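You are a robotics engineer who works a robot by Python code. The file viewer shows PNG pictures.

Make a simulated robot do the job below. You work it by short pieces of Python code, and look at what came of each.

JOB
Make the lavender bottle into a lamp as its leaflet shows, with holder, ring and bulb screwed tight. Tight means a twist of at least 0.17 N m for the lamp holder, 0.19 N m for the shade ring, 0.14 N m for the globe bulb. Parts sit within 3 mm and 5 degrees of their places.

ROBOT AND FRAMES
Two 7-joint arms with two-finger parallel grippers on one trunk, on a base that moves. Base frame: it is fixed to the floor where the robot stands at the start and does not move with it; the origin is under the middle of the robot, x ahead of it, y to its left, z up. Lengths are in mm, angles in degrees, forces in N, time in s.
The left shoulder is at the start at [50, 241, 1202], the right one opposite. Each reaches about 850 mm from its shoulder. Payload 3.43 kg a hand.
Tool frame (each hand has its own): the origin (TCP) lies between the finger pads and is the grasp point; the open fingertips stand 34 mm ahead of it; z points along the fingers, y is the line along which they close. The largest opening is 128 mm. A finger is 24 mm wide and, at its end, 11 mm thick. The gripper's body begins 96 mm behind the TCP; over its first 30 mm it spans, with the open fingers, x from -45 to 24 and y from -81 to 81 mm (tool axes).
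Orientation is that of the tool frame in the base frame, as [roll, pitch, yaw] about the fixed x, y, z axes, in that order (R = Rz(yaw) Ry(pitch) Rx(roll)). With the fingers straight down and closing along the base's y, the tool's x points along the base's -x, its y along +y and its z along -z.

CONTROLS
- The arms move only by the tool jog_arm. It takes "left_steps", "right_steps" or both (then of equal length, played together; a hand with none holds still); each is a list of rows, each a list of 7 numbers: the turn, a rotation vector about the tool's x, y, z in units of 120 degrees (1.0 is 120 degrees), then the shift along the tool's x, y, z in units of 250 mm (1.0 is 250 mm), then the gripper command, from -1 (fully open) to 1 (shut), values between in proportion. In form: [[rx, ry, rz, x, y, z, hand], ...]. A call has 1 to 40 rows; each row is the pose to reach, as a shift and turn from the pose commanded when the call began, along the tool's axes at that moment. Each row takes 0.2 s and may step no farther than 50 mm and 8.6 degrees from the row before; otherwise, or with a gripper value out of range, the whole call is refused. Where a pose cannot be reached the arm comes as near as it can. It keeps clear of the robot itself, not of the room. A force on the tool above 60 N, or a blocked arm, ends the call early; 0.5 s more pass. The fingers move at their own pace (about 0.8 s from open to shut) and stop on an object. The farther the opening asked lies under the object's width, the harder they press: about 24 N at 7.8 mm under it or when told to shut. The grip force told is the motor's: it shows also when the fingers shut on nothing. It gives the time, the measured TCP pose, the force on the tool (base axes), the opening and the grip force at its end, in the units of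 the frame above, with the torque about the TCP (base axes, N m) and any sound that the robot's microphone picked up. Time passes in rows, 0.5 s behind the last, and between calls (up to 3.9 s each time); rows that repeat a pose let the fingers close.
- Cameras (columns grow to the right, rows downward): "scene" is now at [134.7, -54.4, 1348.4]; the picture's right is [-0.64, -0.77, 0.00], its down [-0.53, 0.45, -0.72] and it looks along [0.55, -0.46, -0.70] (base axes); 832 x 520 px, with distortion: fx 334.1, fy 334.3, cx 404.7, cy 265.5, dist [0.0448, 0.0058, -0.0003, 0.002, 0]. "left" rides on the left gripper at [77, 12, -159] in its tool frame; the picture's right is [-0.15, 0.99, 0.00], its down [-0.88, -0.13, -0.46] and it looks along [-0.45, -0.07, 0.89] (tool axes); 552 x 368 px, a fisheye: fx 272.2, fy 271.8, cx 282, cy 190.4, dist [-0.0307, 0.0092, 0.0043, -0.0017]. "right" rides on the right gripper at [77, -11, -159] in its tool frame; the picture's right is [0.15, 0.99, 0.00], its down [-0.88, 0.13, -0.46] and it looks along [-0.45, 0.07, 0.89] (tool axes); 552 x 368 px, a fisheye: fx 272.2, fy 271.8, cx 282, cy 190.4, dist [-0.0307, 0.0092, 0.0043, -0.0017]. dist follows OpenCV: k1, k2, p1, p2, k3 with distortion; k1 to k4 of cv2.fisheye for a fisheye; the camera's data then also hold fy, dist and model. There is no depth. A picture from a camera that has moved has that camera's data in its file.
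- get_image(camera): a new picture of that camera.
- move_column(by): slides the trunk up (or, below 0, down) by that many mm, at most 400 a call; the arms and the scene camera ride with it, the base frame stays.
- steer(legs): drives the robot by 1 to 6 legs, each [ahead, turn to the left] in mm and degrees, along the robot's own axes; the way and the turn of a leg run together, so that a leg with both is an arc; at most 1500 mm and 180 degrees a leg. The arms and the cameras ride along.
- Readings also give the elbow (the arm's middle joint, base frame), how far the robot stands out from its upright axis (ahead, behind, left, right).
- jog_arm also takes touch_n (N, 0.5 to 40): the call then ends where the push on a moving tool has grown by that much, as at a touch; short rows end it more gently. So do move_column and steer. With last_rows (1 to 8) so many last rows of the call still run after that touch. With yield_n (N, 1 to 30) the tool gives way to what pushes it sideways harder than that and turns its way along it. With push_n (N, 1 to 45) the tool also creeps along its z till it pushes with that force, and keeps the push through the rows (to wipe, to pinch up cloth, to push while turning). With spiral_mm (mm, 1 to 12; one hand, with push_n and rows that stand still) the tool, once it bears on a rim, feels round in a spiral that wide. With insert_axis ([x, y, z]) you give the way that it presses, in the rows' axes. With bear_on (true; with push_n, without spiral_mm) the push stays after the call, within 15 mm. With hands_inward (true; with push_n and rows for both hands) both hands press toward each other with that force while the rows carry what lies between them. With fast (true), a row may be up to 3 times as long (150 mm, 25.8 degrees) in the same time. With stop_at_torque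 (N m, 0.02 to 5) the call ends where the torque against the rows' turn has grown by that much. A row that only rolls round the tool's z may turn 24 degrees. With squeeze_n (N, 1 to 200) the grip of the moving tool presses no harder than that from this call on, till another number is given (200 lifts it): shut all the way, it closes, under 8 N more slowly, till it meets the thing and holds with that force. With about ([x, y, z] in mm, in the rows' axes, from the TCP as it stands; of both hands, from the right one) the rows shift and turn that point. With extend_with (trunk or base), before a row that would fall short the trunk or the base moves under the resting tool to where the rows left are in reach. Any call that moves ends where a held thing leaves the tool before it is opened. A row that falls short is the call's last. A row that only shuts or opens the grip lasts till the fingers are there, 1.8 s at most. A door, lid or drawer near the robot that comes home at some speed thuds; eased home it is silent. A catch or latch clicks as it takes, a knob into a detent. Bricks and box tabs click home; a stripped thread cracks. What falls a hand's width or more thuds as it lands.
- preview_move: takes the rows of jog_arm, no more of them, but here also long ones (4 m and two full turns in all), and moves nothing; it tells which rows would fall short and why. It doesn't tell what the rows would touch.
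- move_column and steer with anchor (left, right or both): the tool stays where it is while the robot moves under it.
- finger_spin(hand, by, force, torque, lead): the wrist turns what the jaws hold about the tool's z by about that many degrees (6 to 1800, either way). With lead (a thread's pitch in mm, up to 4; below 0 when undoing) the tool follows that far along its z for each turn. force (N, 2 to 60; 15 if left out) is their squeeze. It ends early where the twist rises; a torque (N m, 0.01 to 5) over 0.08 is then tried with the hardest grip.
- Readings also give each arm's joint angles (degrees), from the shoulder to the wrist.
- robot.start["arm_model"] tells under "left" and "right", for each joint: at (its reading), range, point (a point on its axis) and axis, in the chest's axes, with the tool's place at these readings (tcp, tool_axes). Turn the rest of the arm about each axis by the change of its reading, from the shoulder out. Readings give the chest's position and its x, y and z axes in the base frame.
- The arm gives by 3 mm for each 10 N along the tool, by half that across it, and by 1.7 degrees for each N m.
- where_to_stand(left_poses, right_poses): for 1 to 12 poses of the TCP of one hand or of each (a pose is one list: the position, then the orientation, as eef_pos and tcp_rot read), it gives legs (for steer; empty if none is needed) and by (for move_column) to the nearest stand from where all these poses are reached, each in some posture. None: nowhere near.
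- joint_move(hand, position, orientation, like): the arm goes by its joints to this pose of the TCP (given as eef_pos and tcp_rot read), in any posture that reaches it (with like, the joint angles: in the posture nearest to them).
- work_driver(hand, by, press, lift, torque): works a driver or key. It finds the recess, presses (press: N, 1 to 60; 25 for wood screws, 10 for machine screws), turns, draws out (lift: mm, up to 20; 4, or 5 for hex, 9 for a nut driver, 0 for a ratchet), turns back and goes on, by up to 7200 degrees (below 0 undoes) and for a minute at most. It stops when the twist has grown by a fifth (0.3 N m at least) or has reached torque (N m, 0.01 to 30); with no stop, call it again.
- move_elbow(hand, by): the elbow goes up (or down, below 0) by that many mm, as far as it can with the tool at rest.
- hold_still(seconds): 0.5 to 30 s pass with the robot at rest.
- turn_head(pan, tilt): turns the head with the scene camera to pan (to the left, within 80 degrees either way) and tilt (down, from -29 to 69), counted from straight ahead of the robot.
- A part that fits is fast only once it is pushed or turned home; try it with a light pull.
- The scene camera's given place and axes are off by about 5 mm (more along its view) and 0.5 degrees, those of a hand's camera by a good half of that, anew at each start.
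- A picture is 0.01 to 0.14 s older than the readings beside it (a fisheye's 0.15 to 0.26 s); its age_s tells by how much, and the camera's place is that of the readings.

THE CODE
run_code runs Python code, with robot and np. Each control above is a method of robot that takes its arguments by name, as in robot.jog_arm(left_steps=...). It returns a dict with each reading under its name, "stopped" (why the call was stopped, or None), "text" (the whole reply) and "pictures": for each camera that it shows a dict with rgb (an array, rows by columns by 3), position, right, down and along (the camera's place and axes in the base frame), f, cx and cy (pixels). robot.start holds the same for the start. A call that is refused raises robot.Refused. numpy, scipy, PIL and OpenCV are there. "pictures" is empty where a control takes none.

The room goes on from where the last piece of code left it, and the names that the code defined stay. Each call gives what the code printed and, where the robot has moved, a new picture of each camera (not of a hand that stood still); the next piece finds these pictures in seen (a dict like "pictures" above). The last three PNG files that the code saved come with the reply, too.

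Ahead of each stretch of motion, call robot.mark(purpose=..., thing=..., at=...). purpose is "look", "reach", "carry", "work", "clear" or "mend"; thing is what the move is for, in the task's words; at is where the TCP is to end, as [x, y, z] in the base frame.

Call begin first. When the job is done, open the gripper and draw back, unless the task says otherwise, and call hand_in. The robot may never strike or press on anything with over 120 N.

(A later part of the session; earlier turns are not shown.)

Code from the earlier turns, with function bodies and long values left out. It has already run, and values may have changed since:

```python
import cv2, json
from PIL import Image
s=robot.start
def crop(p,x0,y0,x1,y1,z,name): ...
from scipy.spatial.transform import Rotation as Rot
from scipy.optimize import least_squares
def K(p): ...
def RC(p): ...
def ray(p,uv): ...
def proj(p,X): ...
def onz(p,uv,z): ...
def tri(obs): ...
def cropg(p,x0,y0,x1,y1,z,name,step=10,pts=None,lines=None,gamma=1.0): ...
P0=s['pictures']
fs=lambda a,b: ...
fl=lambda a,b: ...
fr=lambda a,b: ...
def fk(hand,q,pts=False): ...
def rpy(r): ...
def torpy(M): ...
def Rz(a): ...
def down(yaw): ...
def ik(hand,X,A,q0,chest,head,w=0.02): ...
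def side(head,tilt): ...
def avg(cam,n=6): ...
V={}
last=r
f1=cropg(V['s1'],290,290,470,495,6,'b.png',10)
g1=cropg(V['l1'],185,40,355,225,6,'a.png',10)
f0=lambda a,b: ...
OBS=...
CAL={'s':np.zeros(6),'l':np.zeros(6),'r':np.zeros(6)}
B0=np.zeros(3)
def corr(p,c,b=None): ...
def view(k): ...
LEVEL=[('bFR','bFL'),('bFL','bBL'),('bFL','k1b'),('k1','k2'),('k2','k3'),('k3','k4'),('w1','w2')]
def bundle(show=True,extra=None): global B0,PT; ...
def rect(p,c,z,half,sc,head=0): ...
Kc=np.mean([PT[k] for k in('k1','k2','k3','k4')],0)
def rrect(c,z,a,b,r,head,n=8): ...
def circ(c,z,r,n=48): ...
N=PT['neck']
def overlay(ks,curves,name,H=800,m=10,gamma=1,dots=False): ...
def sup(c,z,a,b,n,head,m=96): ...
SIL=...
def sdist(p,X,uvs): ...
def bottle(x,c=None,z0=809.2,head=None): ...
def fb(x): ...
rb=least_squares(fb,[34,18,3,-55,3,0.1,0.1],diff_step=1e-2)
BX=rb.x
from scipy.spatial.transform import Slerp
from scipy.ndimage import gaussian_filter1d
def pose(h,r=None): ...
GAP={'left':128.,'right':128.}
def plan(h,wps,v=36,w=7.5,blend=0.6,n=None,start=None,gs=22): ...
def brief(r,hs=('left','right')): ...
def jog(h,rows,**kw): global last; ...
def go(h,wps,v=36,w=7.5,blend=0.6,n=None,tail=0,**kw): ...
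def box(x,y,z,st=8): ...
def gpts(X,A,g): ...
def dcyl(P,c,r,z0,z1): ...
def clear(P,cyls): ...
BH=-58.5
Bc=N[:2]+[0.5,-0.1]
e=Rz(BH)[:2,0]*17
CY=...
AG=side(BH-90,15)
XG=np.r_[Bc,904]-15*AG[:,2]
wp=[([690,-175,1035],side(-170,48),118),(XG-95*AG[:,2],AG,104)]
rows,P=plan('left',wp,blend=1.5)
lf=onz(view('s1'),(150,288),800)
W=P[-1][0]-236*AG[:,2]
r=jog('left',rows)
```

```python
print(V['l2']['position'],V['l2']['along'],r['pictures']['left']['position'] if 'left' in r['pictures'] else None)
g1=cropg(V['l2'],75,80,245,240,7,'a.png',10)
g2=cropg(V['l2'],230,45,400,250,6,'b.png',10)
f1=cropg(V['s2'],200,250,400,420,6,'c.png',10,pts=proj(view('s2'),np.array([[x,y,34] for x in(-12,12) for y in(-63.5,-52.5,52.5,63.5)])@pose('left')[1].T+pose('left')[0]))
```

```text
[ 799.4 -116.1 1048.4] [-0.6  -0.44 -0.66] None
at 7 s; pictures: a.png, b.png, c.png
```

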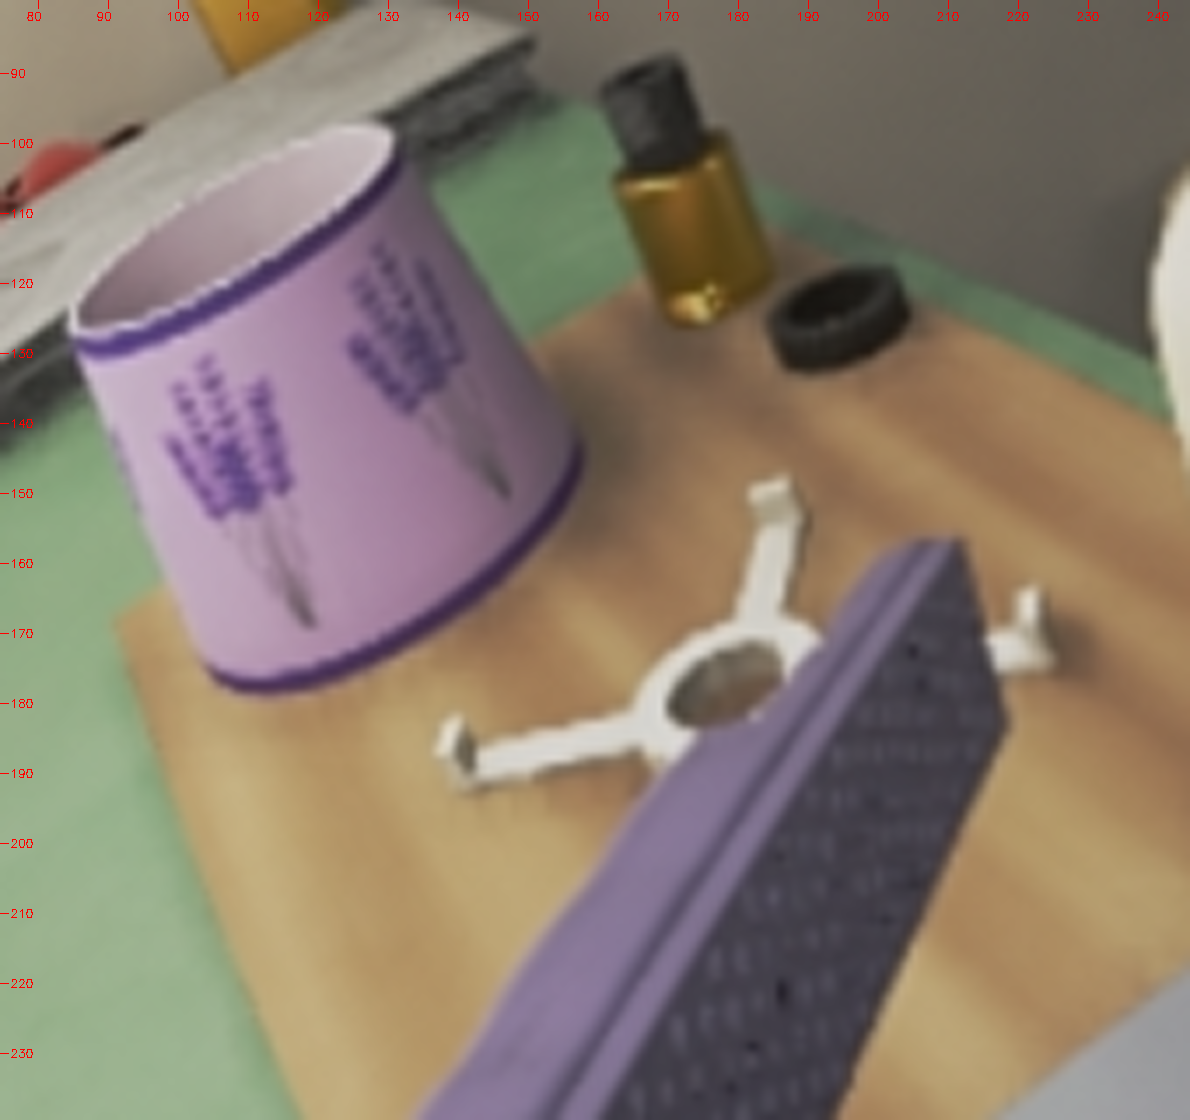

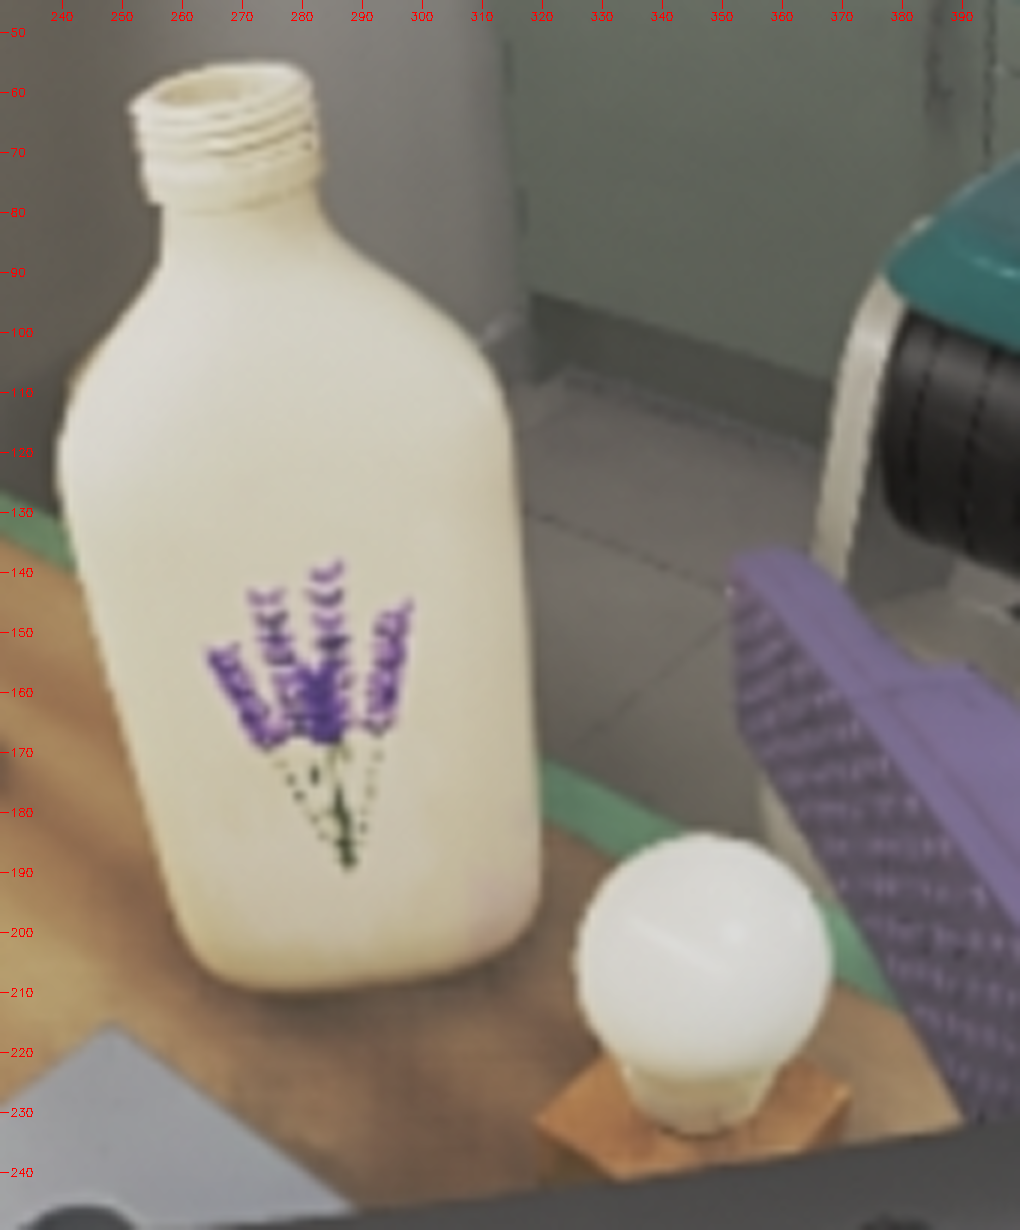

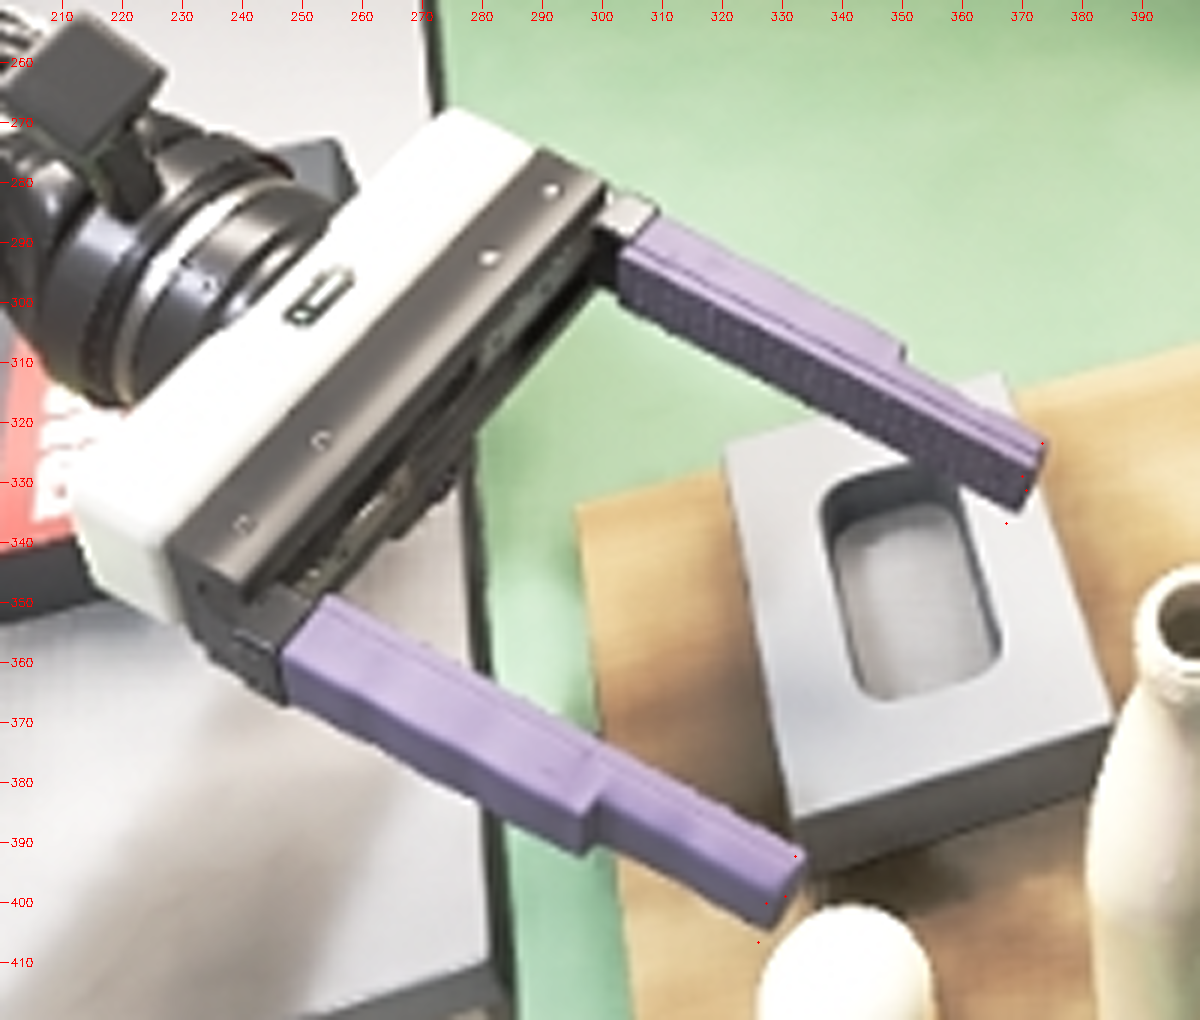

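```python
for n,uv in {'hold':g1(640,77),'ring':g1(836,303),'spid':g1(724,684),'sprig':g1(510,499),'neck':g2(221,90),'bulb':g2(704,960),'k2':g2(111,1021),'w1':g2(852,1088)}.items(): OBS[n]['l2']=uv
r2=last
X2,A2=pose('left',r2);gp=104.9/2
FIX=[('l2',X2+A2@[0,-gp,34],(g1(962,538)+g1(1010,725))/2,1.0),('l2',X2+A2@[0,gp,34],(g2(729,560)+g2(738,718))/2,1.0),
     ('s2',X2+A2@[0,-gp,34],(f1(1040,468)+f1(1018,515))/2,.7),('s2',X2+A2@[0,gp+5.5,34],(f1(807,852)+f1(772,930))/2,.7)]
def extra(c,X): return np.concatenate([(proj(corr(V[k],c[k[0]]),P)-uv)/sg for k,P,uv,sg in FIX])
bundle(extra=extra);print(extra(CAL,PT))
print(A2.T@(V['l2']['position']-X2), Rot.from_matrix(A2.T@RC(V['l2'])).as_rotvec(degrees=True))
X0,A0=pose('left',s);print(A0.T@(V['l0']['position']-X0), Rot.from_matrix(A0.T@RC(V['l0'])).as_rotvec(degrees=True))
SIL['l2']=[g2(*x) for x in [(57,460),(85,600),(130,760),(175,905),(205,965),(280,994),(380,984),(460,968),(525,935),(541,870),(535,720),(524,560),(513,430)]]
N=PT['neck']
rb=least_squares(fb,BX,diff_step=1e-2);print(rb.x,rb.fun);BX=rb.x
overlay(['s0','s1','l1','l2'],bottle(BX)+[circ(N,N[2],13),circ(N,N[2],8.5)],'b.png',H=600,dots=True)
```

```text
{'s': array([ 1.56,  0.78,  1.38,  0.55,  0.28, -0.66]), 'l': array([ 1.29,  4.94,  0.22, -0.26,  0.3 , -0.76]), 'r': array([ 1.01,  2.12, -2.4 , -0.24, -0.05, -0.28])} [ 1.01 -2.18 -0.04] cost 51.9908143144919
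sd [1.45 1.47 1.44 0.14 0.15 0.14 0.83 0.89 1.24 0.15 0.12 0.14 1.75 1.81 2.16 0.21 0.16 0.15 1.36 1.44 0.12]
bFR [ 436.79 -631.22  810.82] [1.16 1.93 1.4 ] {'s0': [0.1, -0.3], 'l0': [0.0, -1.0], 'r0': [-0.6, -0.2], 's1': [-0.2, -0.2], 'l1': [0.1, -0.4], 'r1': [0.4, 0.4]}
bFL [597.25 -98.52 810.81] [1.03 0.77 1.41] {'s0': [-0.2, 0.2], 'l0': [0.4, 0.4], 's1': [0.0, -0.0], 'l1': [-0.5, -0.1], 'r1': [-0.2, -0.0]}
bBL [ 845.14 -173.27  810.8 ] [1.95 1.12 1.44] {'s1': [0.0, -0.7], 'l1': [0.1, -0.6]}
tFL [582.43 -63.65 801.94] [1.19 0.91 1.91] {'s0': [-0.1, -0.1], 'l0': [-0.1, 0.1], 'l1': [-0.0, 0.1], 'r1': [0.1, -0.4]}
hold [ 482.24 -596.14  891.8 ] [1.   1.65 1.04] {'s0': [0.4, -0.1], 'l0': [0.1, 0.3], 's1': [0.0, -0.3], 'l1': [0.0, -0.1], 'r1': [-0.0, 0.2], 'l2': [1.3, 0.5]}
ring [ 495.04 -521.83  824.09] [0.86 1.49 1.32] {'s0': [0.2, 0.1], 'l0': [-0.4, 0.6], 's1': [0.1, 0.0], 'l1': [-0.5, 0.2], 'r1': [0.3, 0.1], 'l2': [0.6, 1.1]}
spid [ 632.78 -423.62  821.86] [0.64 1.32 1.09] {'s0': [-0.1, 0.2], 's1': [0.1, 0.2], 'l1': [0.2, 0.0], 'l2': [-0.4, -0.2]}
neck [ 606.16 -248.5   986.07] [0.52 0.66 0.66] {'s0': [0.4, 1.0], 's1': [-0.1, -0.4], 'l1': [-0.0, 0.3], 'l2': [0.3, -0.2]}
bulb [ 633.99 -166.19  864.96] [0.7  0.66 0.88] {'s1': [0.2, -0.2], 'l1': [-0.0, -0.0], 'l2': [0.2, 0.1]}
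k1 [ 691.49 -177.66  843.79] [0.96 0.8  1.05] {'s0': [-0.2, 0.1], 's1': [-0.1, -0.1], 'l1': [-0.3, -0.0]}
k2 [ 666.18 -261.89  843.8 ] [0.69 0.86 1.01] {'s1': [-0.2, 1.2], 'l1': [0.4, -0.0], 'l2': [-0.8, -0.2]}
k3 [ 788.81 -299.54  843.79] [1.24 1.2  1.05] {'s1': [0.4, -0.2], 'l1': [0.4, -0.1]}
k4 [ 814.25 -215.25  843.79] [1.42 1.02 1.09] {'s0': [-0.2, 0.1], 's1': [-0.3, -0.2], 'l1': [-0.5, -0.2]}
k1b [ 691.77 -177.42  810.81] [1.16 0.88 1.43] {'s1': [-0.1, -0.0], 'l1': [-0.1, -0.0]}
sprig [ 603.15 -546.63  827.32] [0.74 1.82 1.16] {'s0': [0.1, 0.1], 'l0': [0.7, 0.3], 's1': [0.1, -0.1], 'l1': [-0.4, -0.1], 'l2': [0.0, 0.1]}
w1 [ 620.65 -141.64  829.64] [0.81 0.74 1.04] {'s1': [0.1, -0.4], 'l1': [-0.8, -0.4], 'l2': [0.5, 0.4]}
w2 [ 608.96 -179.55  829.58] [0.84 0.75 1.07] {'s0': [0.0, -0.4], 's1': [-0.2, -0.2], 'l1': [-0.1, -0.6]}
[ 2.03 -0.51 -1.02  1.79 -0.17  3.51  0.18  2.97]
[  79.16    9.06 -157.81] [-20.03 -23.44  96.39]
[  77.7    10.18 -159.68] [-19.89 -23.39  96.31]
[ 37.04  18.3    2.27 -61.77   4.76  -1.02   0.15] [-0.85 -0.82 -1.06 -0.85  1.43  0.49 -0.41  0.94  1.17  0.42  0.22 -0.01 -0.52 -0.64 -0.45  1.58  0.14 -0.22  1.05  0.17 -0.08  0.05 -0.79  0.07 -0.25 -0.48
 -1.37 -2.01 -1.41 -0.56  0.16  1.76 -0.39 -0.69 -0.35 -0.04 -2.02 -1.01 -0.24  1.15  2.63  0.93  2.1   2.42  2.19 -0.31 -0.79 -0.53  0.02 -0.68  0.1   0.59]
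at 7 s; pictures: b.png
```

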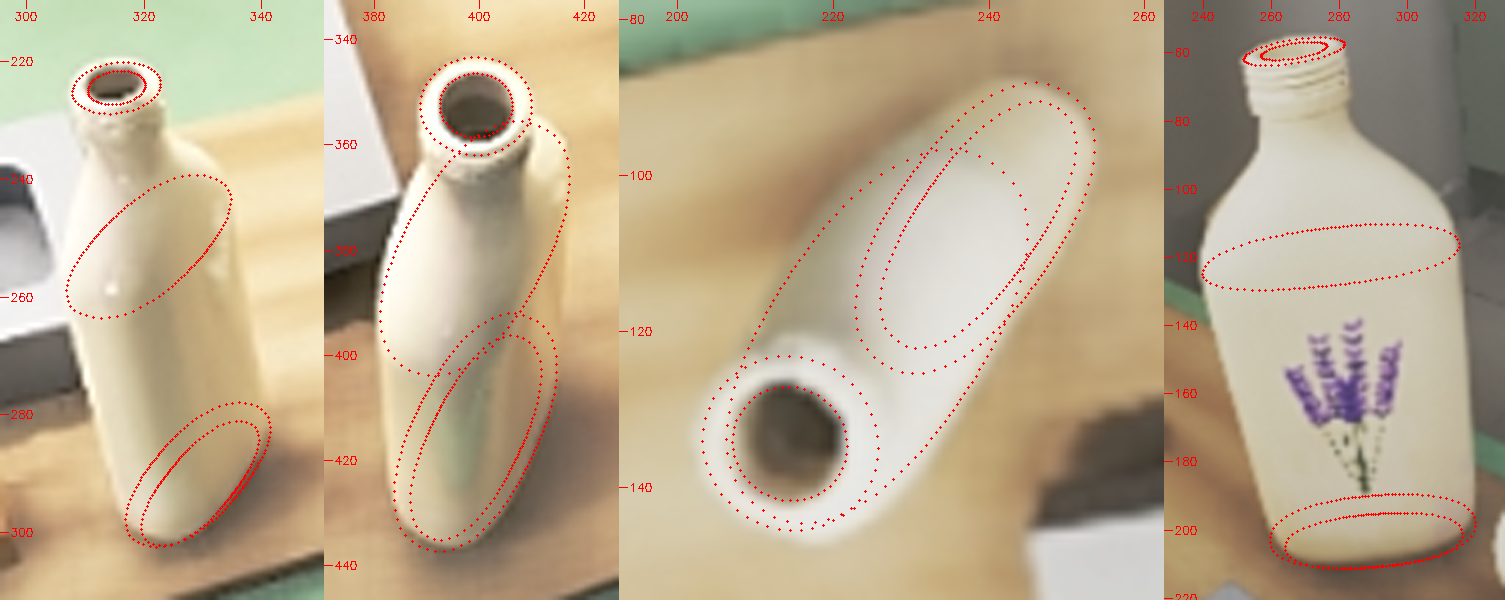

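```python
DV={}  # per posture deltas
GRP={'l0':'l1','r0':'r1','s2':'s1'}
def grp(k): return GRP.get(k,'s1' if (k[0]=='s' and k!='s0') else k)
def mk(k,c,dv,b): return corr(V[k],c[k[0]]+dv.get(grp(k),0),b if k[1:]=='0' else None)
def view(k): return mk(k,CAL,DV,B0)
NOM={}
for h in('left','right'):
    X0,A0=pose(h,s);p=dict(P0[h]);M=A0.T@RC(p);p['position']=np.array([77,12 if h=='left' else -11,-159.]);p['right'],p['down'],p['along']=M.T;NOM[h[0]]=p
def tview(k,c=None):
    p=corr(NOM[k[0]],(c or CAL)[k[0]]);p['rgb']=V[k]['rgb'];return p
def toolpose(k,c=None,dv=None,b=None):
    w=view(k) if c is None else mk(k,c,dv,b);t=tview(k,c);A=RC(w)@RC(t).T;return w['position']-A@t['position'],A
FIXT=[('l2',[0,-gp,34],FIX[0][2]),('l2',[0,gp,34],FIX[1][2])]
FIXW=[('s2','l2',[0,-gp,34],FIX[2][2]),('s2','l2',[0,gp+5.5,34],FIX[3][2])]
def bundle(show=True):
    global B0,PT
    names=list(OBS);X0=np.array([tri([(view(k),uv) for k,uv in OBS[n].items()])[0] for n in names])
    ks=sorted({k for n in names for k in OBS[n]}|{f[0] for f in FIXW}|{f[1] for f in FIXW});gs=sorted({grp(k) for k in ks});o=21+6*len(gs)
    idx={k:[i for i,n in enumerate(names) if k in OBS[n]] for k in ks};UV={k:np.array([OBS[names[i]][k] for i in idx[k]]) for k in ks}
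    def f(x):
        c={'s':x[:6],'l':x[6:12],'r':x[12:18]};b=x[18:21];dv=dict(zip(gs,x[21:o].reshape(-1,6)));XX=x[o:].reshape(-1,3);X=dict(zip(names,XX))
        W={k:mk(k,c,dv,b) for k in ks}
        res=[((proj(W[k],XX[idx[k]])-UV[k])/0.4).ravel() for k in ks if idx[k]]
        res+=[x[:6]/[4,4,7,.4,.4,.4],x[6:12]/[2,2,3,.25,.25,.25],x[12:18]/[2,2,3,.25,.25,.25],b/[5,5,.5],(x[21:o].reshape(-1,6)/[1.5,1.5,1.5,.25,.25,.25]).ravel()]
        res+=[np.array([(X[a][2]-X[b_][2])/0.3 for a,b_ in LEVEL])]
        res+=[(proj(tview(k,c),P)-uv)/1.0 for k,P,uv in FIXT]
        for k,kh,P,uv in FIXW:
            Xt,At=toolpose(kh,c,dv,b);res.append((proj(W[k],Xt+At@P)-uv)/0.8)
        return np.concatenate(res)
    r=least_squares(f,np.r_[CAL['s'],CAL['l'],CAL['r'],B0,np.concatenate([DV.get(g,np.zeros(6)) for g in gs]),X0.ravel()],loss='soft_l1',f_scale=2)
    x=r.x;CAL.update(s=x[:6],l=x[6:12],r=x[12:18]);B0=x[18:21];DV.update(zip(gs,x[21:o].reshape(-1,6)));PT=dict(zip(names,x[o:].reshape(-1,3)))
    print(CAL,B0,DV,'cost',r.cost,'fix',r.fun[-2*(len(FIXT)+len(FIXW)):])
    if show:
        for i,n in enumerate(names): print(n,PT[n],{k:np.round(proj(view(k),PT[n])-uv,1).tolist() for k,uv in OBS[n].items() if np.abs(proj(view(k),PT[n])-uv).max()>0.6})
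bundle()
Xt,At=toolpose('l2');print(Xt-X2,Rot.from_matrix(At@A2.T).as_rotvec(degrees=True))
N=PT['neck'];ZB=PT['bFL'][2]
def bottle(x,c=None,z0=None,head=None):
    a,b,rr,h,ch=x[:5];c=N[:2]+x[5:7] if c is None else c;h=h if head is None else head;z0=ZB if z0 is None else z0;rr=min(rr,b)
    return [rrect(c,z0,a-ch,b-ch,rr-ch,h,16),rrect(c,z0+5,a,b,rr,h,16),rrect(c,z0+60,a,b,rr,h,16),rrect(c,z0+x[7],a,b,rr,h,16)]
rb=least_squares(fb,[36,18,14,-58,3,.1,.1,118],diff_step=1e-2);print(rb.x,rb.fun);BX=rb.x
overlay(['s0','s1','l1','l2'],bottle(BX)+[circ(N,N[2],13),circ(N,N[2],8.5)],'b.png',H=600,dots=True)
```

```text
{'s': array([ 3.19,  2.29,  2.65,  0.41,  0.32, -0.4 ]), 'l': array([-0.83,  2.78,  1.35, -0.49,  0.29, -0.15]), 'r': array([ 0.79,  0.23, -1.18,  0.  , -0.09, -0.05])} [ 1.42 -1.11 -0.03] {'l1': array([-0.06,  0.28,  1.03,  0.23, -0.01, -0.4 ]), 'l2': array([ 0.01, -0.79, -0.26, -0.62,  0.33,  0.13]), 'r1': array([ 0.44,  0.13, -0.29,  0.  , -0.09, -0.05]), 's0': array([ 0.42,  0.35, -0.18,  0.07,  0.06, -0.09]), 's1': array([ 0.  , -0.03,  0.3 ,  0.07,  0.05, -0.05])} cost 39.372433730759354 fix [ 0.51 -0.45 -2.19  0.55 -0.84  0.68 -0.89 -0.17]
bFR [ 433.87 -631.75  807.66] {'l0': [-0.1, -1.1]}
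bFL [596.44 -99.57 807.67] {}
bBL [ 844.3  -175.31  807.65] {}
tFL [581.49 -64.67 799.  ] {}
hold [ 479.48 -596.82  888.41] {}
ring [ 492.58 -522.6   820.48] {}
spid [ 630.89 -425.31  818.55] {}
neck [ 604.18 -249.49  984.16] {'s0': [0.3, 0.7]}
bulb [ 633.04 -167.51  861.56] {}
k1 [ 690.41 -179.17  840.69] {}
k2 [ 665.05 -263.85  840.7 ] {'s1': [0.0, 1.0]}
k3 [ 787.3  -301.52  840.7 ] {}
k4 [ 813.12 -217.22  840.68] {}
k1b [ 690.73 -178.93  807.67] {}
sprig [ 600.58 -547.79  824.09] {'l0': [0.7, 0.2]}
w1 [ 620.12 -142.63  825.47] {}
w2 [ 608.19 -180.9   825.42] {}
[ 0.54 -1.94  0.7 ] [ 0.45 -0.64 -0.33]
[ 36.55  17.26  21.2  -58.4    4.69   0.06   0.49 119.48] [-0.43 -0.42 -0.7  -0.52  0.83  0.27 -0.14 -0.14  0.69  0.17 -0.04 -0.31  0.51  0.17  0.26  1.18  0.55  0.83 -0.05 -0.34 -0.21 -0.12 -0.23 -0.29  0.47 -0.59
 -1.16 -1.18 -0.18  0.85  0.77  1.35  0.19 -0.03  0.36 -1.06 -0.09 -1.18 -0.57  0.41  2.27  0.5   0.01  0.94  1.08 -0.44 -0.89 -0.95 -0.72  0.04  0.32  0.56]
at 7 s; pictures: b.png
```

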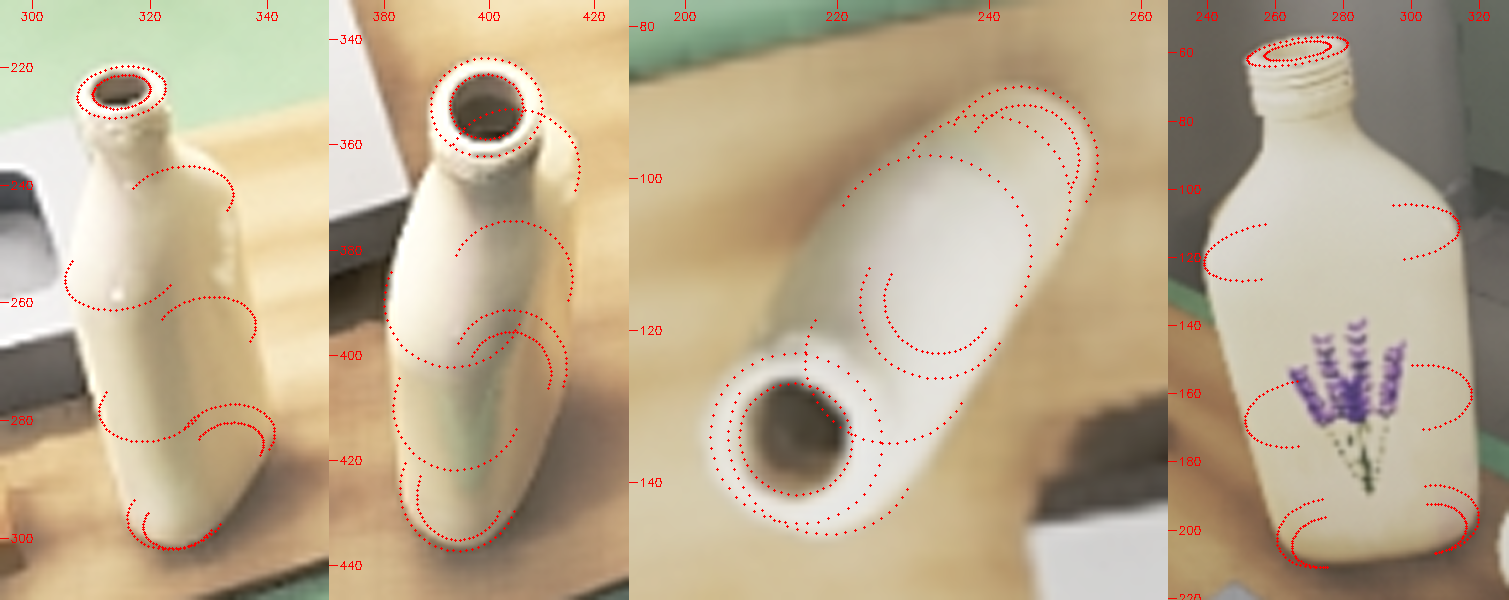

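```python
BH=BX[3];Bc=N[:2]+BX[5:7]/2
AG=side(BH-90,15);XG=np.r_[Bc,ZB+95]-15*AG[:,2]
rows,P=plan('left',[(XG,AG,94)],v=24,start=(Xt,At))
rows+=[rows[-1][:6]+[1.0]]
r=jog('left',rows);r3=r
for c in ('scene','left'): V[c[0]+'3']=avg(c,5)
DV['l3']=DV['l2'].copy()
print(toolpose('l3')[0],XG)
overlay(['s3','l3'],bottle(BX)+[circ(N,N[2],13),circ(N,N[2],8.5)],'b.png',H=800,dots=True,m=25)
```

```text
t 9.4 stopped: None ["left joints allow a turn about the tool's z of: [80.0, -300.0]"]
  left [617.7, -241.1, 907.1] [-179.2, -75.5, -148.6] F [-0.7, 1.2, -0.5] M [-0.02, -0.02, -0.03] gap 73.8 23.3 q [58.4, 13.0, -80.2, 59.7, -40.5, 79.6, -101.5]
  right [267.0, -570.3, 1075.1] [-179.9, 0.0, 162.0] F [0.8, -0.3, 0.6] M [0.02, -0.01, 0.0] gap 128.1 0.1 q [102.7, 4.9, 71.5, 128.8, 69.2, 95.1, 43.3]
  chest [287.2, -45.3, 1202.5]
[ 616.92 -241.44  907.18] [ 616.55 -241.66  906.55]
at 9 s; pictures: scene, left, b.png
```

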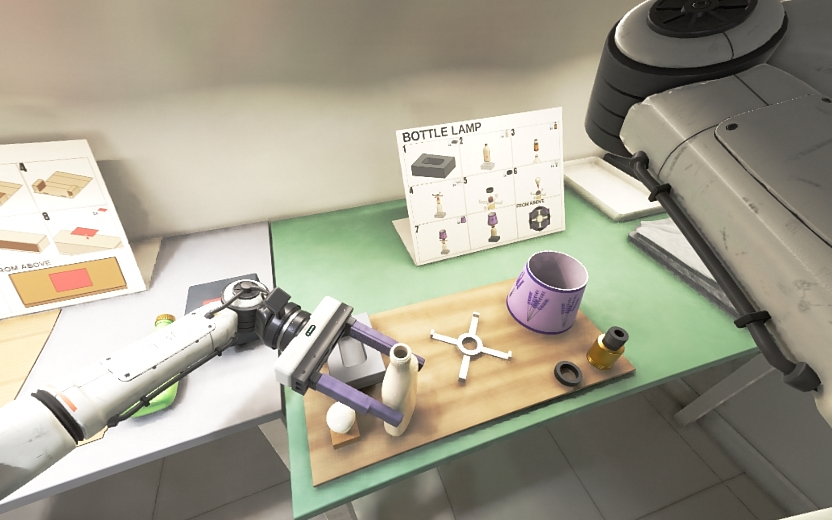

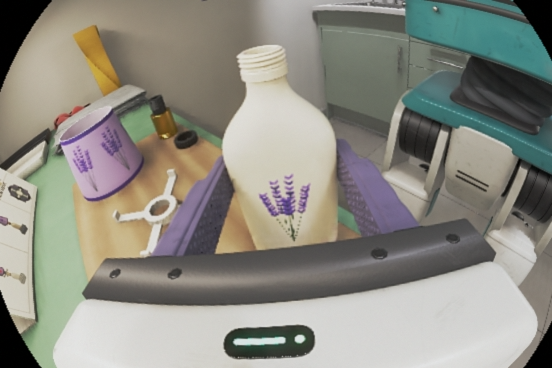

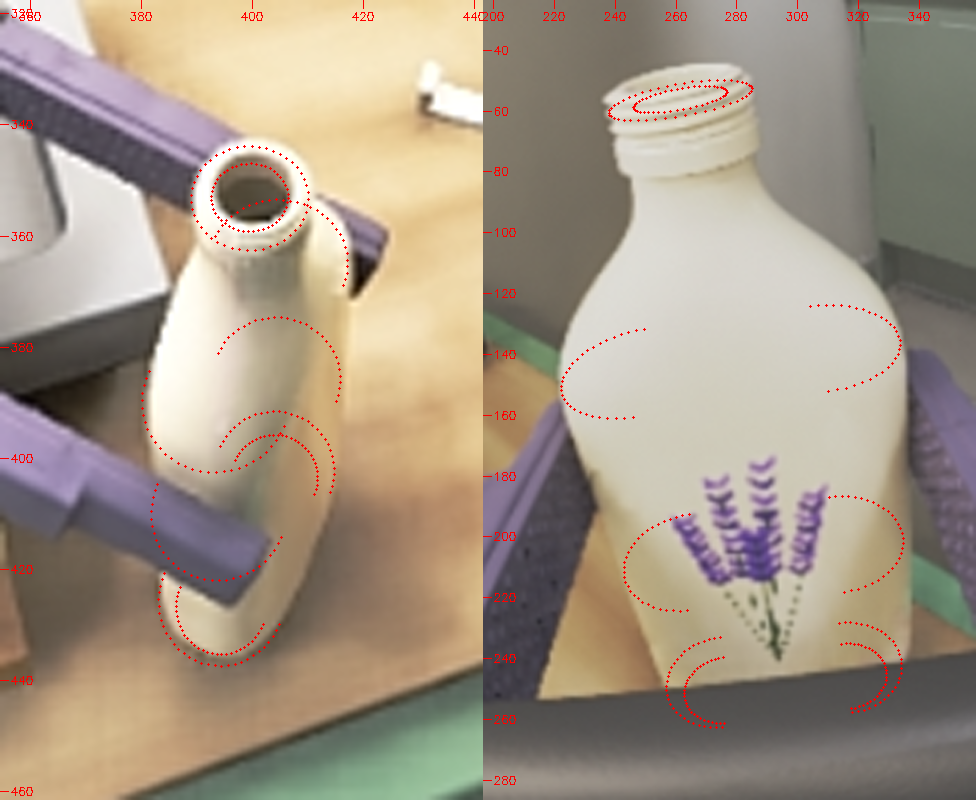

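```python
Kc=np.mean([PT[k] for k in('k1','k2','k3','k4')],0)
d=PT['k4']-PT['k1']+PT['k3']-PT['k2'];KH=np.degrees(np.arctan2(d[1],d[0]));print(Kc,KH)
Xt,At=toolpose('l3')
B_bot=np.r_[Bc+[0.8,-0.7],ZB];dR=Rz(KH-BH)
def tcp_for(bot,frac=1): 
    Rr=Rz((KH-BH)*frac);return np.array(bot)+Rr@(Xt-B_bot),Rr@At
wp=[tcp_for(B_bot+[5,0,52],0.05),tcp_for([Kc[0]-25,Kc[1]-2,Kc[2]+28],0.9),tcp_for([Kc[0],Kc[1],Kc[2]+8])]
rows,P=plan('left',wp,v=28,w=6,start=(Xt,At),blend=0.7)
print(len(rows),robot.preview_move(left_steps=rows)['text'])
robot.mark(purpose="carry",thing="lavender bottle",at=list(map(float,tcp_for(Kc-[0,0,22])[0])))
r=jog('left',rows);r4=r
for c in ('scene','left'): V[c[0]+'4']=avg(c,6)
DV['l4']=DV['l2'].copy()
print(toolpose('l4')[0],wp[-1][0])
KP=np.array([PT[k] for k in('k1','k2','k3','k4')])
overlay(['s4','l4'],bottle(BX,Kc[:2],Kc[2]+8,KH)+[circ(Kc,Kc[2]+8+N[2]-ZB,13),circ(Kc,Kc[2]+8+N[2]-ZB,8.5),KP],'b.png',H=900,dots=True,m=12)
```

```text
[ 738.97 -240.44  840.69] -17.174605945643922
11 every row is in reach
t 12.8 stopped: None ["left joints allow a turn about the tool's z of: [100.0, -320.0]"]
  left [741.8, -225.8, 947.2] [178.7, -75.6, -105.7] F [1.0, 0.0, -1.9] M [0.02, -0.02, -0.01] gap 73.8 23.7 q [55.2, 35.0, -74.0, 84.5, -40.6, 41.3, -84.8]
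  right [267.2, -570.4, 1075.1] [-179.9, 0.0, 162.0] F [0.7, 0.1, 0.2] M [-0.01, 0.02, -0.01] gap 128.1 0.0 q [102.8, 4.9, 71.3, 128.7, 69.0, 95.3, 43.3]
  chest [286.5, -45.3, 1201.4]
[ 740.33 -224.53  946.51] [ 742.32 -226.19  948.2 ]
at 13 s; pictures: scene, left, b.png
```

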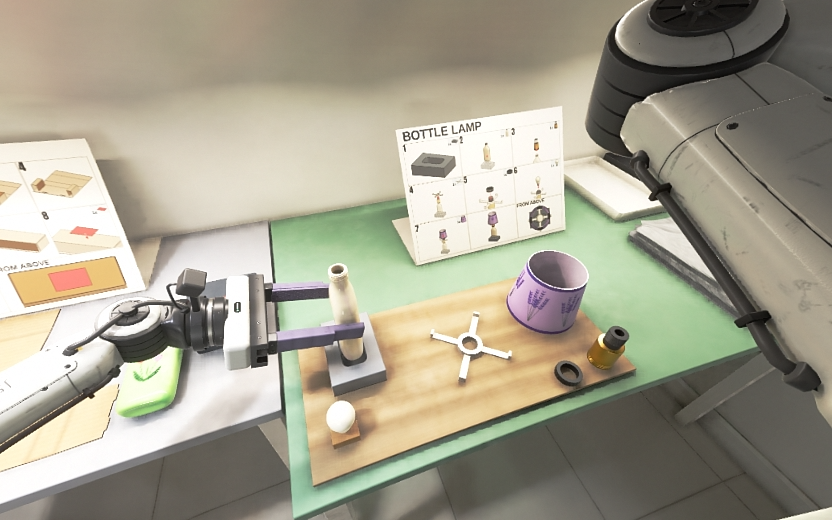

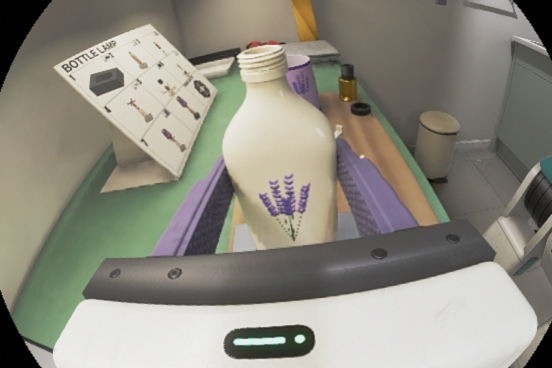

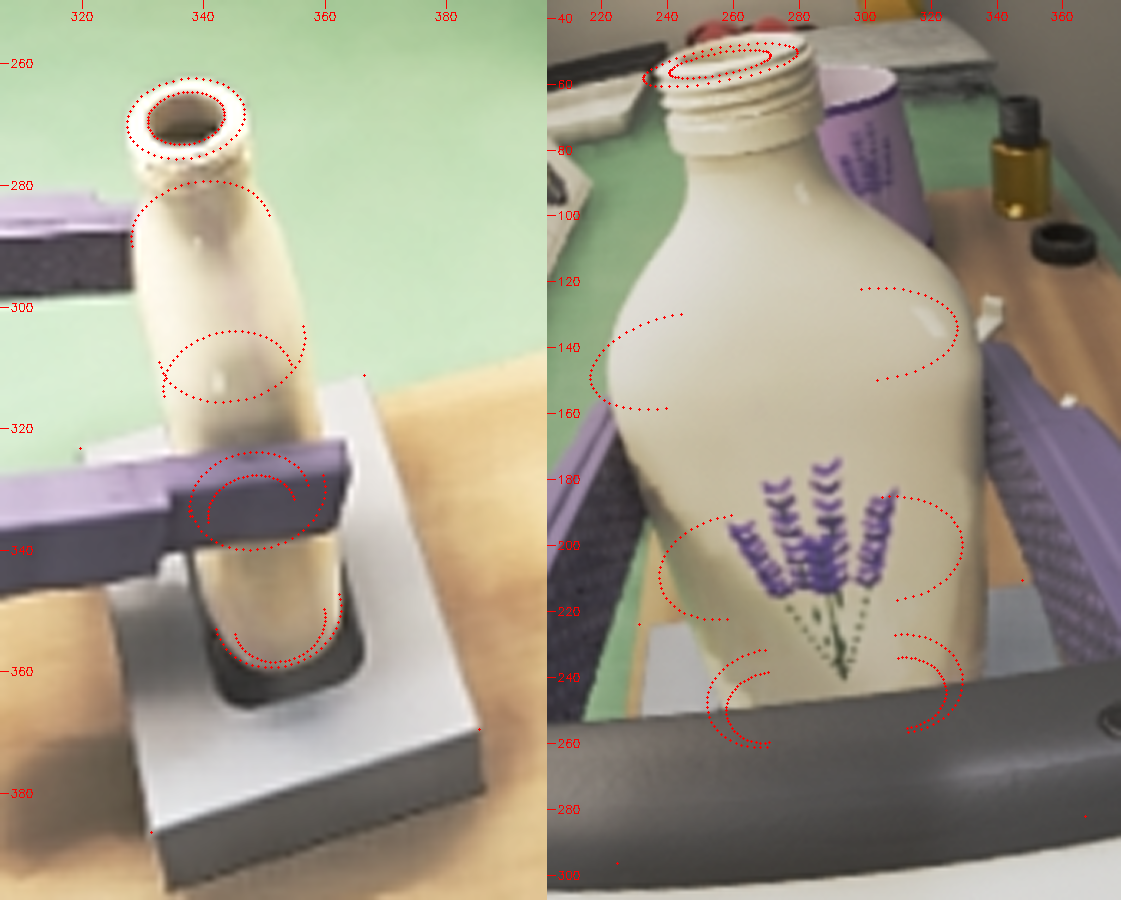

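```python
U=Rz(KH)[:,0];Vv=Rz(KH)[:,1];Z=np.array([0,0,1.])
def srows(h,shifts,g=None):
    X,A=pose(h);g=float(np.clip(1-GAP[h]/64,-1,1)) if g is None else g
    return [[0.,0.,0.,*map(float,A.T@np.array(d)/250),g] for d in shifts]
dz=[2,5,8,11,15,19,22]+list(np.arange(24,36,1.2))
r=jog('left',srows('left',[0.8*U-Z*d for d in dz]),touch_n=6);r5=r
for c in ('scene','left'): V[c[0]+'5']=avg(c,6)
DV['l5']=DV['l2'].copy()
dzz=r4['left_eef_pos'][2]-r['left_eef_pos'][2];print(dzz)
z0=Kc[2]+8-dzz
overlay(['s5'],bottle(BX,Kc[:2],z0,KH)[2:]+[circ(Kc,z0+N[2]-ZB,13),circ(Kc,z0+N[2]-ZB,8.5),KP],'b.png',H=1000,dots=True,m=14)
crop(V['l5'],50,15,225,195,6,'a.png')
```

```text
t 16.3 stopped: stopped in row 15 (left hand): the force on the tool changed by as much as was asked; the commanded pose now lies on the row's line, as far along as the tool got ["left joints allow a turn about the tool's z of: [90.0, -320.0]", "stopped in row 15 (left hand): the force on the tool changed by as much as was asked; the commanded pose now lies on the row's line, as far along as the tool got"]
  left [743.4, -226.2, 918.9] [179.4, -75.7, -106.2] F [-0.2, 0.3, 0.6] M [0.02, -0.09, 0.03] gap 73.8 24.1 q [52.1, 33.0, -72.9, 80.3, -40.4, 42.8, -89.1]
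  right [266.9, -570.3, 1075.1] [-179.9, 0.0, 162.0] F [-0.3, -0.6, 0.5] M [0.0, 0.0, -0.01] gap 128.1 0.0 q [102.8, 4.9, 71.3, 128.7, 69.0, 95.3, 43.3]
  chest [286.3, -45.2, 1201.4]
28.300000000000068
at 16 s; pictures: scene, left, b.png, a.png
```

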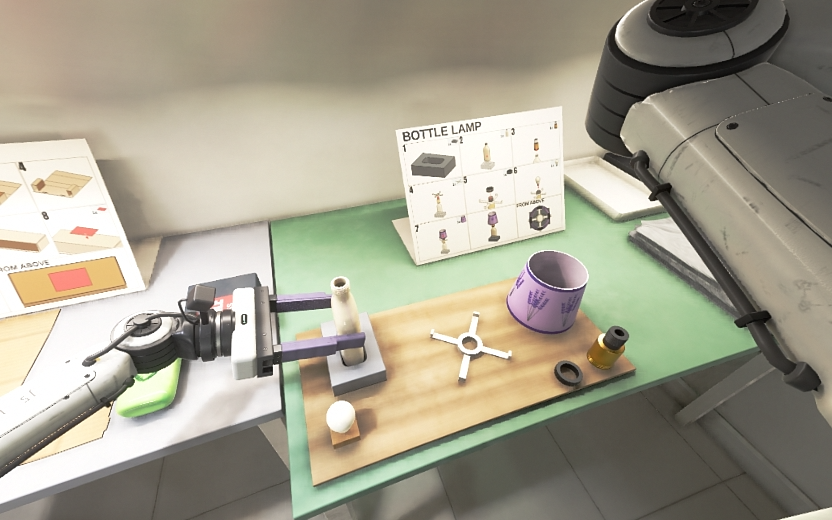

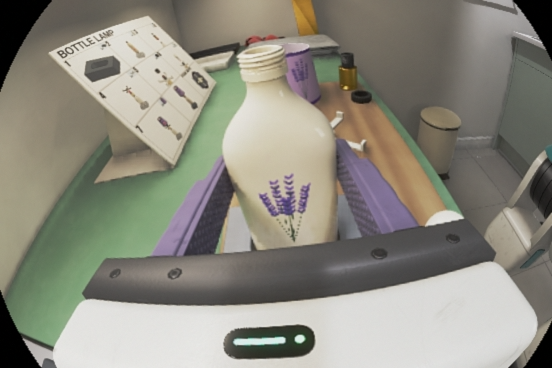

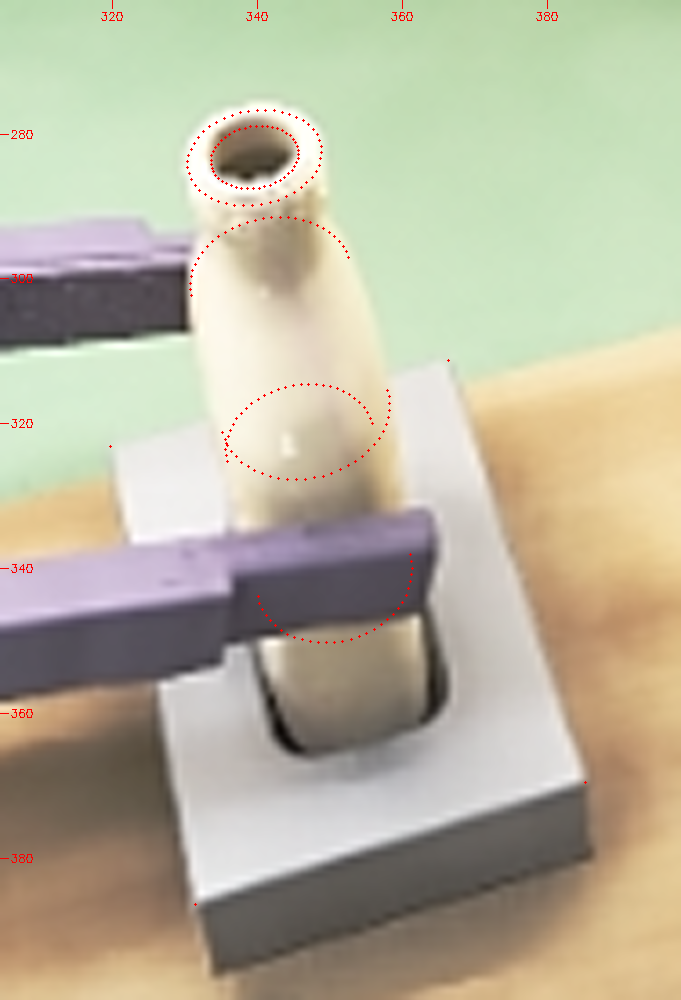

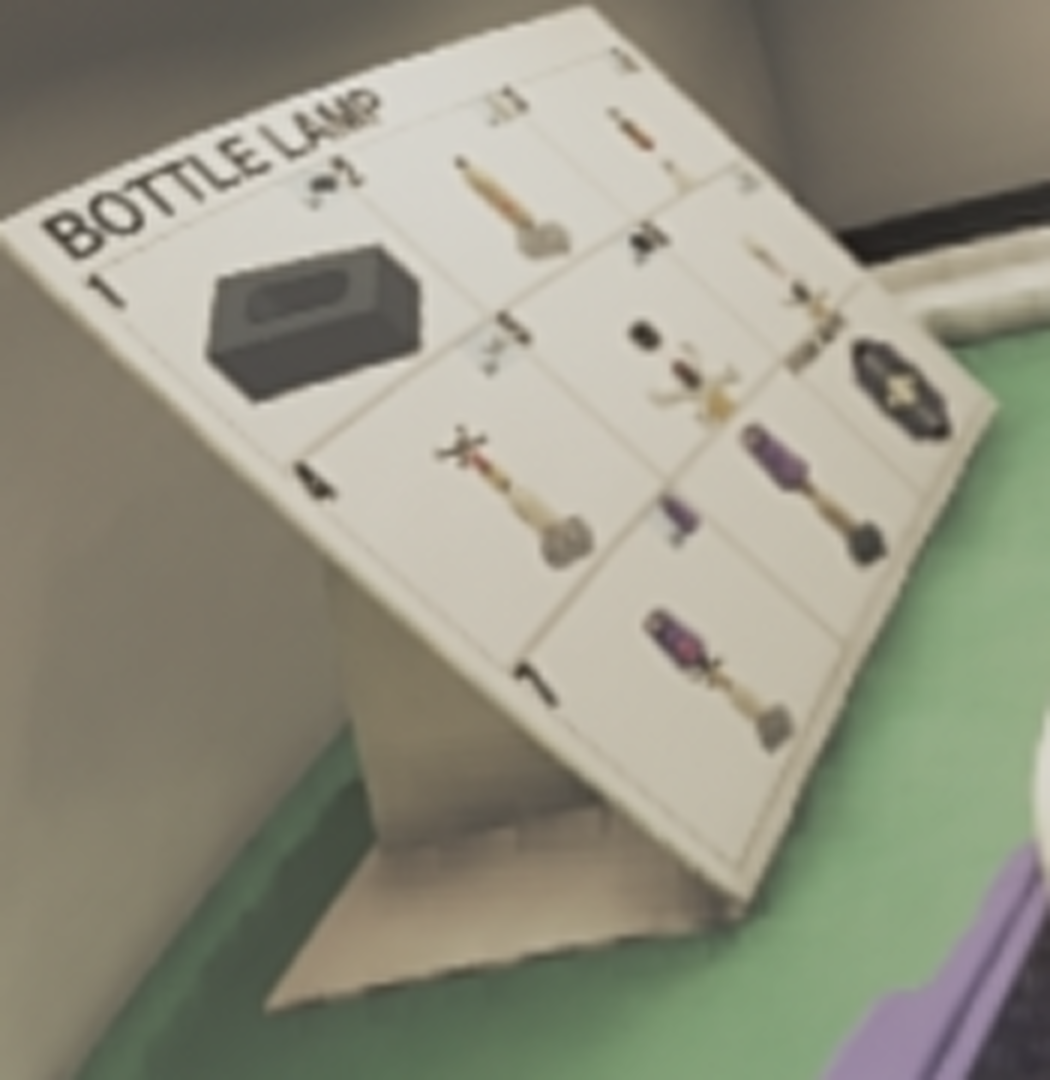

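```python
robot.mark(purpose="work",thing="lavender bottle",at=list(map(float,pose('left')[0]-Z*1.5)))
r=jog('left',srows('left',[-Z*d for d in (0.8,1.6,1.6,1.6,1.6)]));r6=r
for c in ('scene','left'): V[c[0]+'6']=avg(c,6)
DV['l6']=DV['l2'].copy()
overlay(['s5','s6'],bottle(BX,Kc[:2],z0,KH)[2:]+[circ(Kc,z0+N[2]-ZB,13),circ(Kc,z0+N[2]-ZB,8.5),KP],'b.png',H=900,dots=True,m=14)
```

```text
t 17.4 stopped: None ['left_mean force: [0.45, -0.61, 2.45]', 'right_mean force: [0.02, 0.12, -0.44]', "left joints allow a turn about the tool's z of: [90.0, -320.0]"]
  left [742.9, -226.4, 918.9] [-179.9, -75.6, -106.9] F [1.6, 0.2, 2.9] M [-0.11, -0.21, 0.05] gap 73.8 23.9 q [52.1, 33.1, -73.0, 80.7, -40.6, 42.4, -89.1]
  right [266.9, -570.3, 1075.1] [-179.9, 0.0, 162.0] F [0.3, 0.6, -0.2] M [-0.03, -0.02, -0.04] gap 128.1 0.1 q [102.8, 4.9, 71.3, 128.7, 69.0, 95.3, 43.3]
  chest [286.2, -45.1, 1201.5]
at 17 s; pictures: scene, b.png
```

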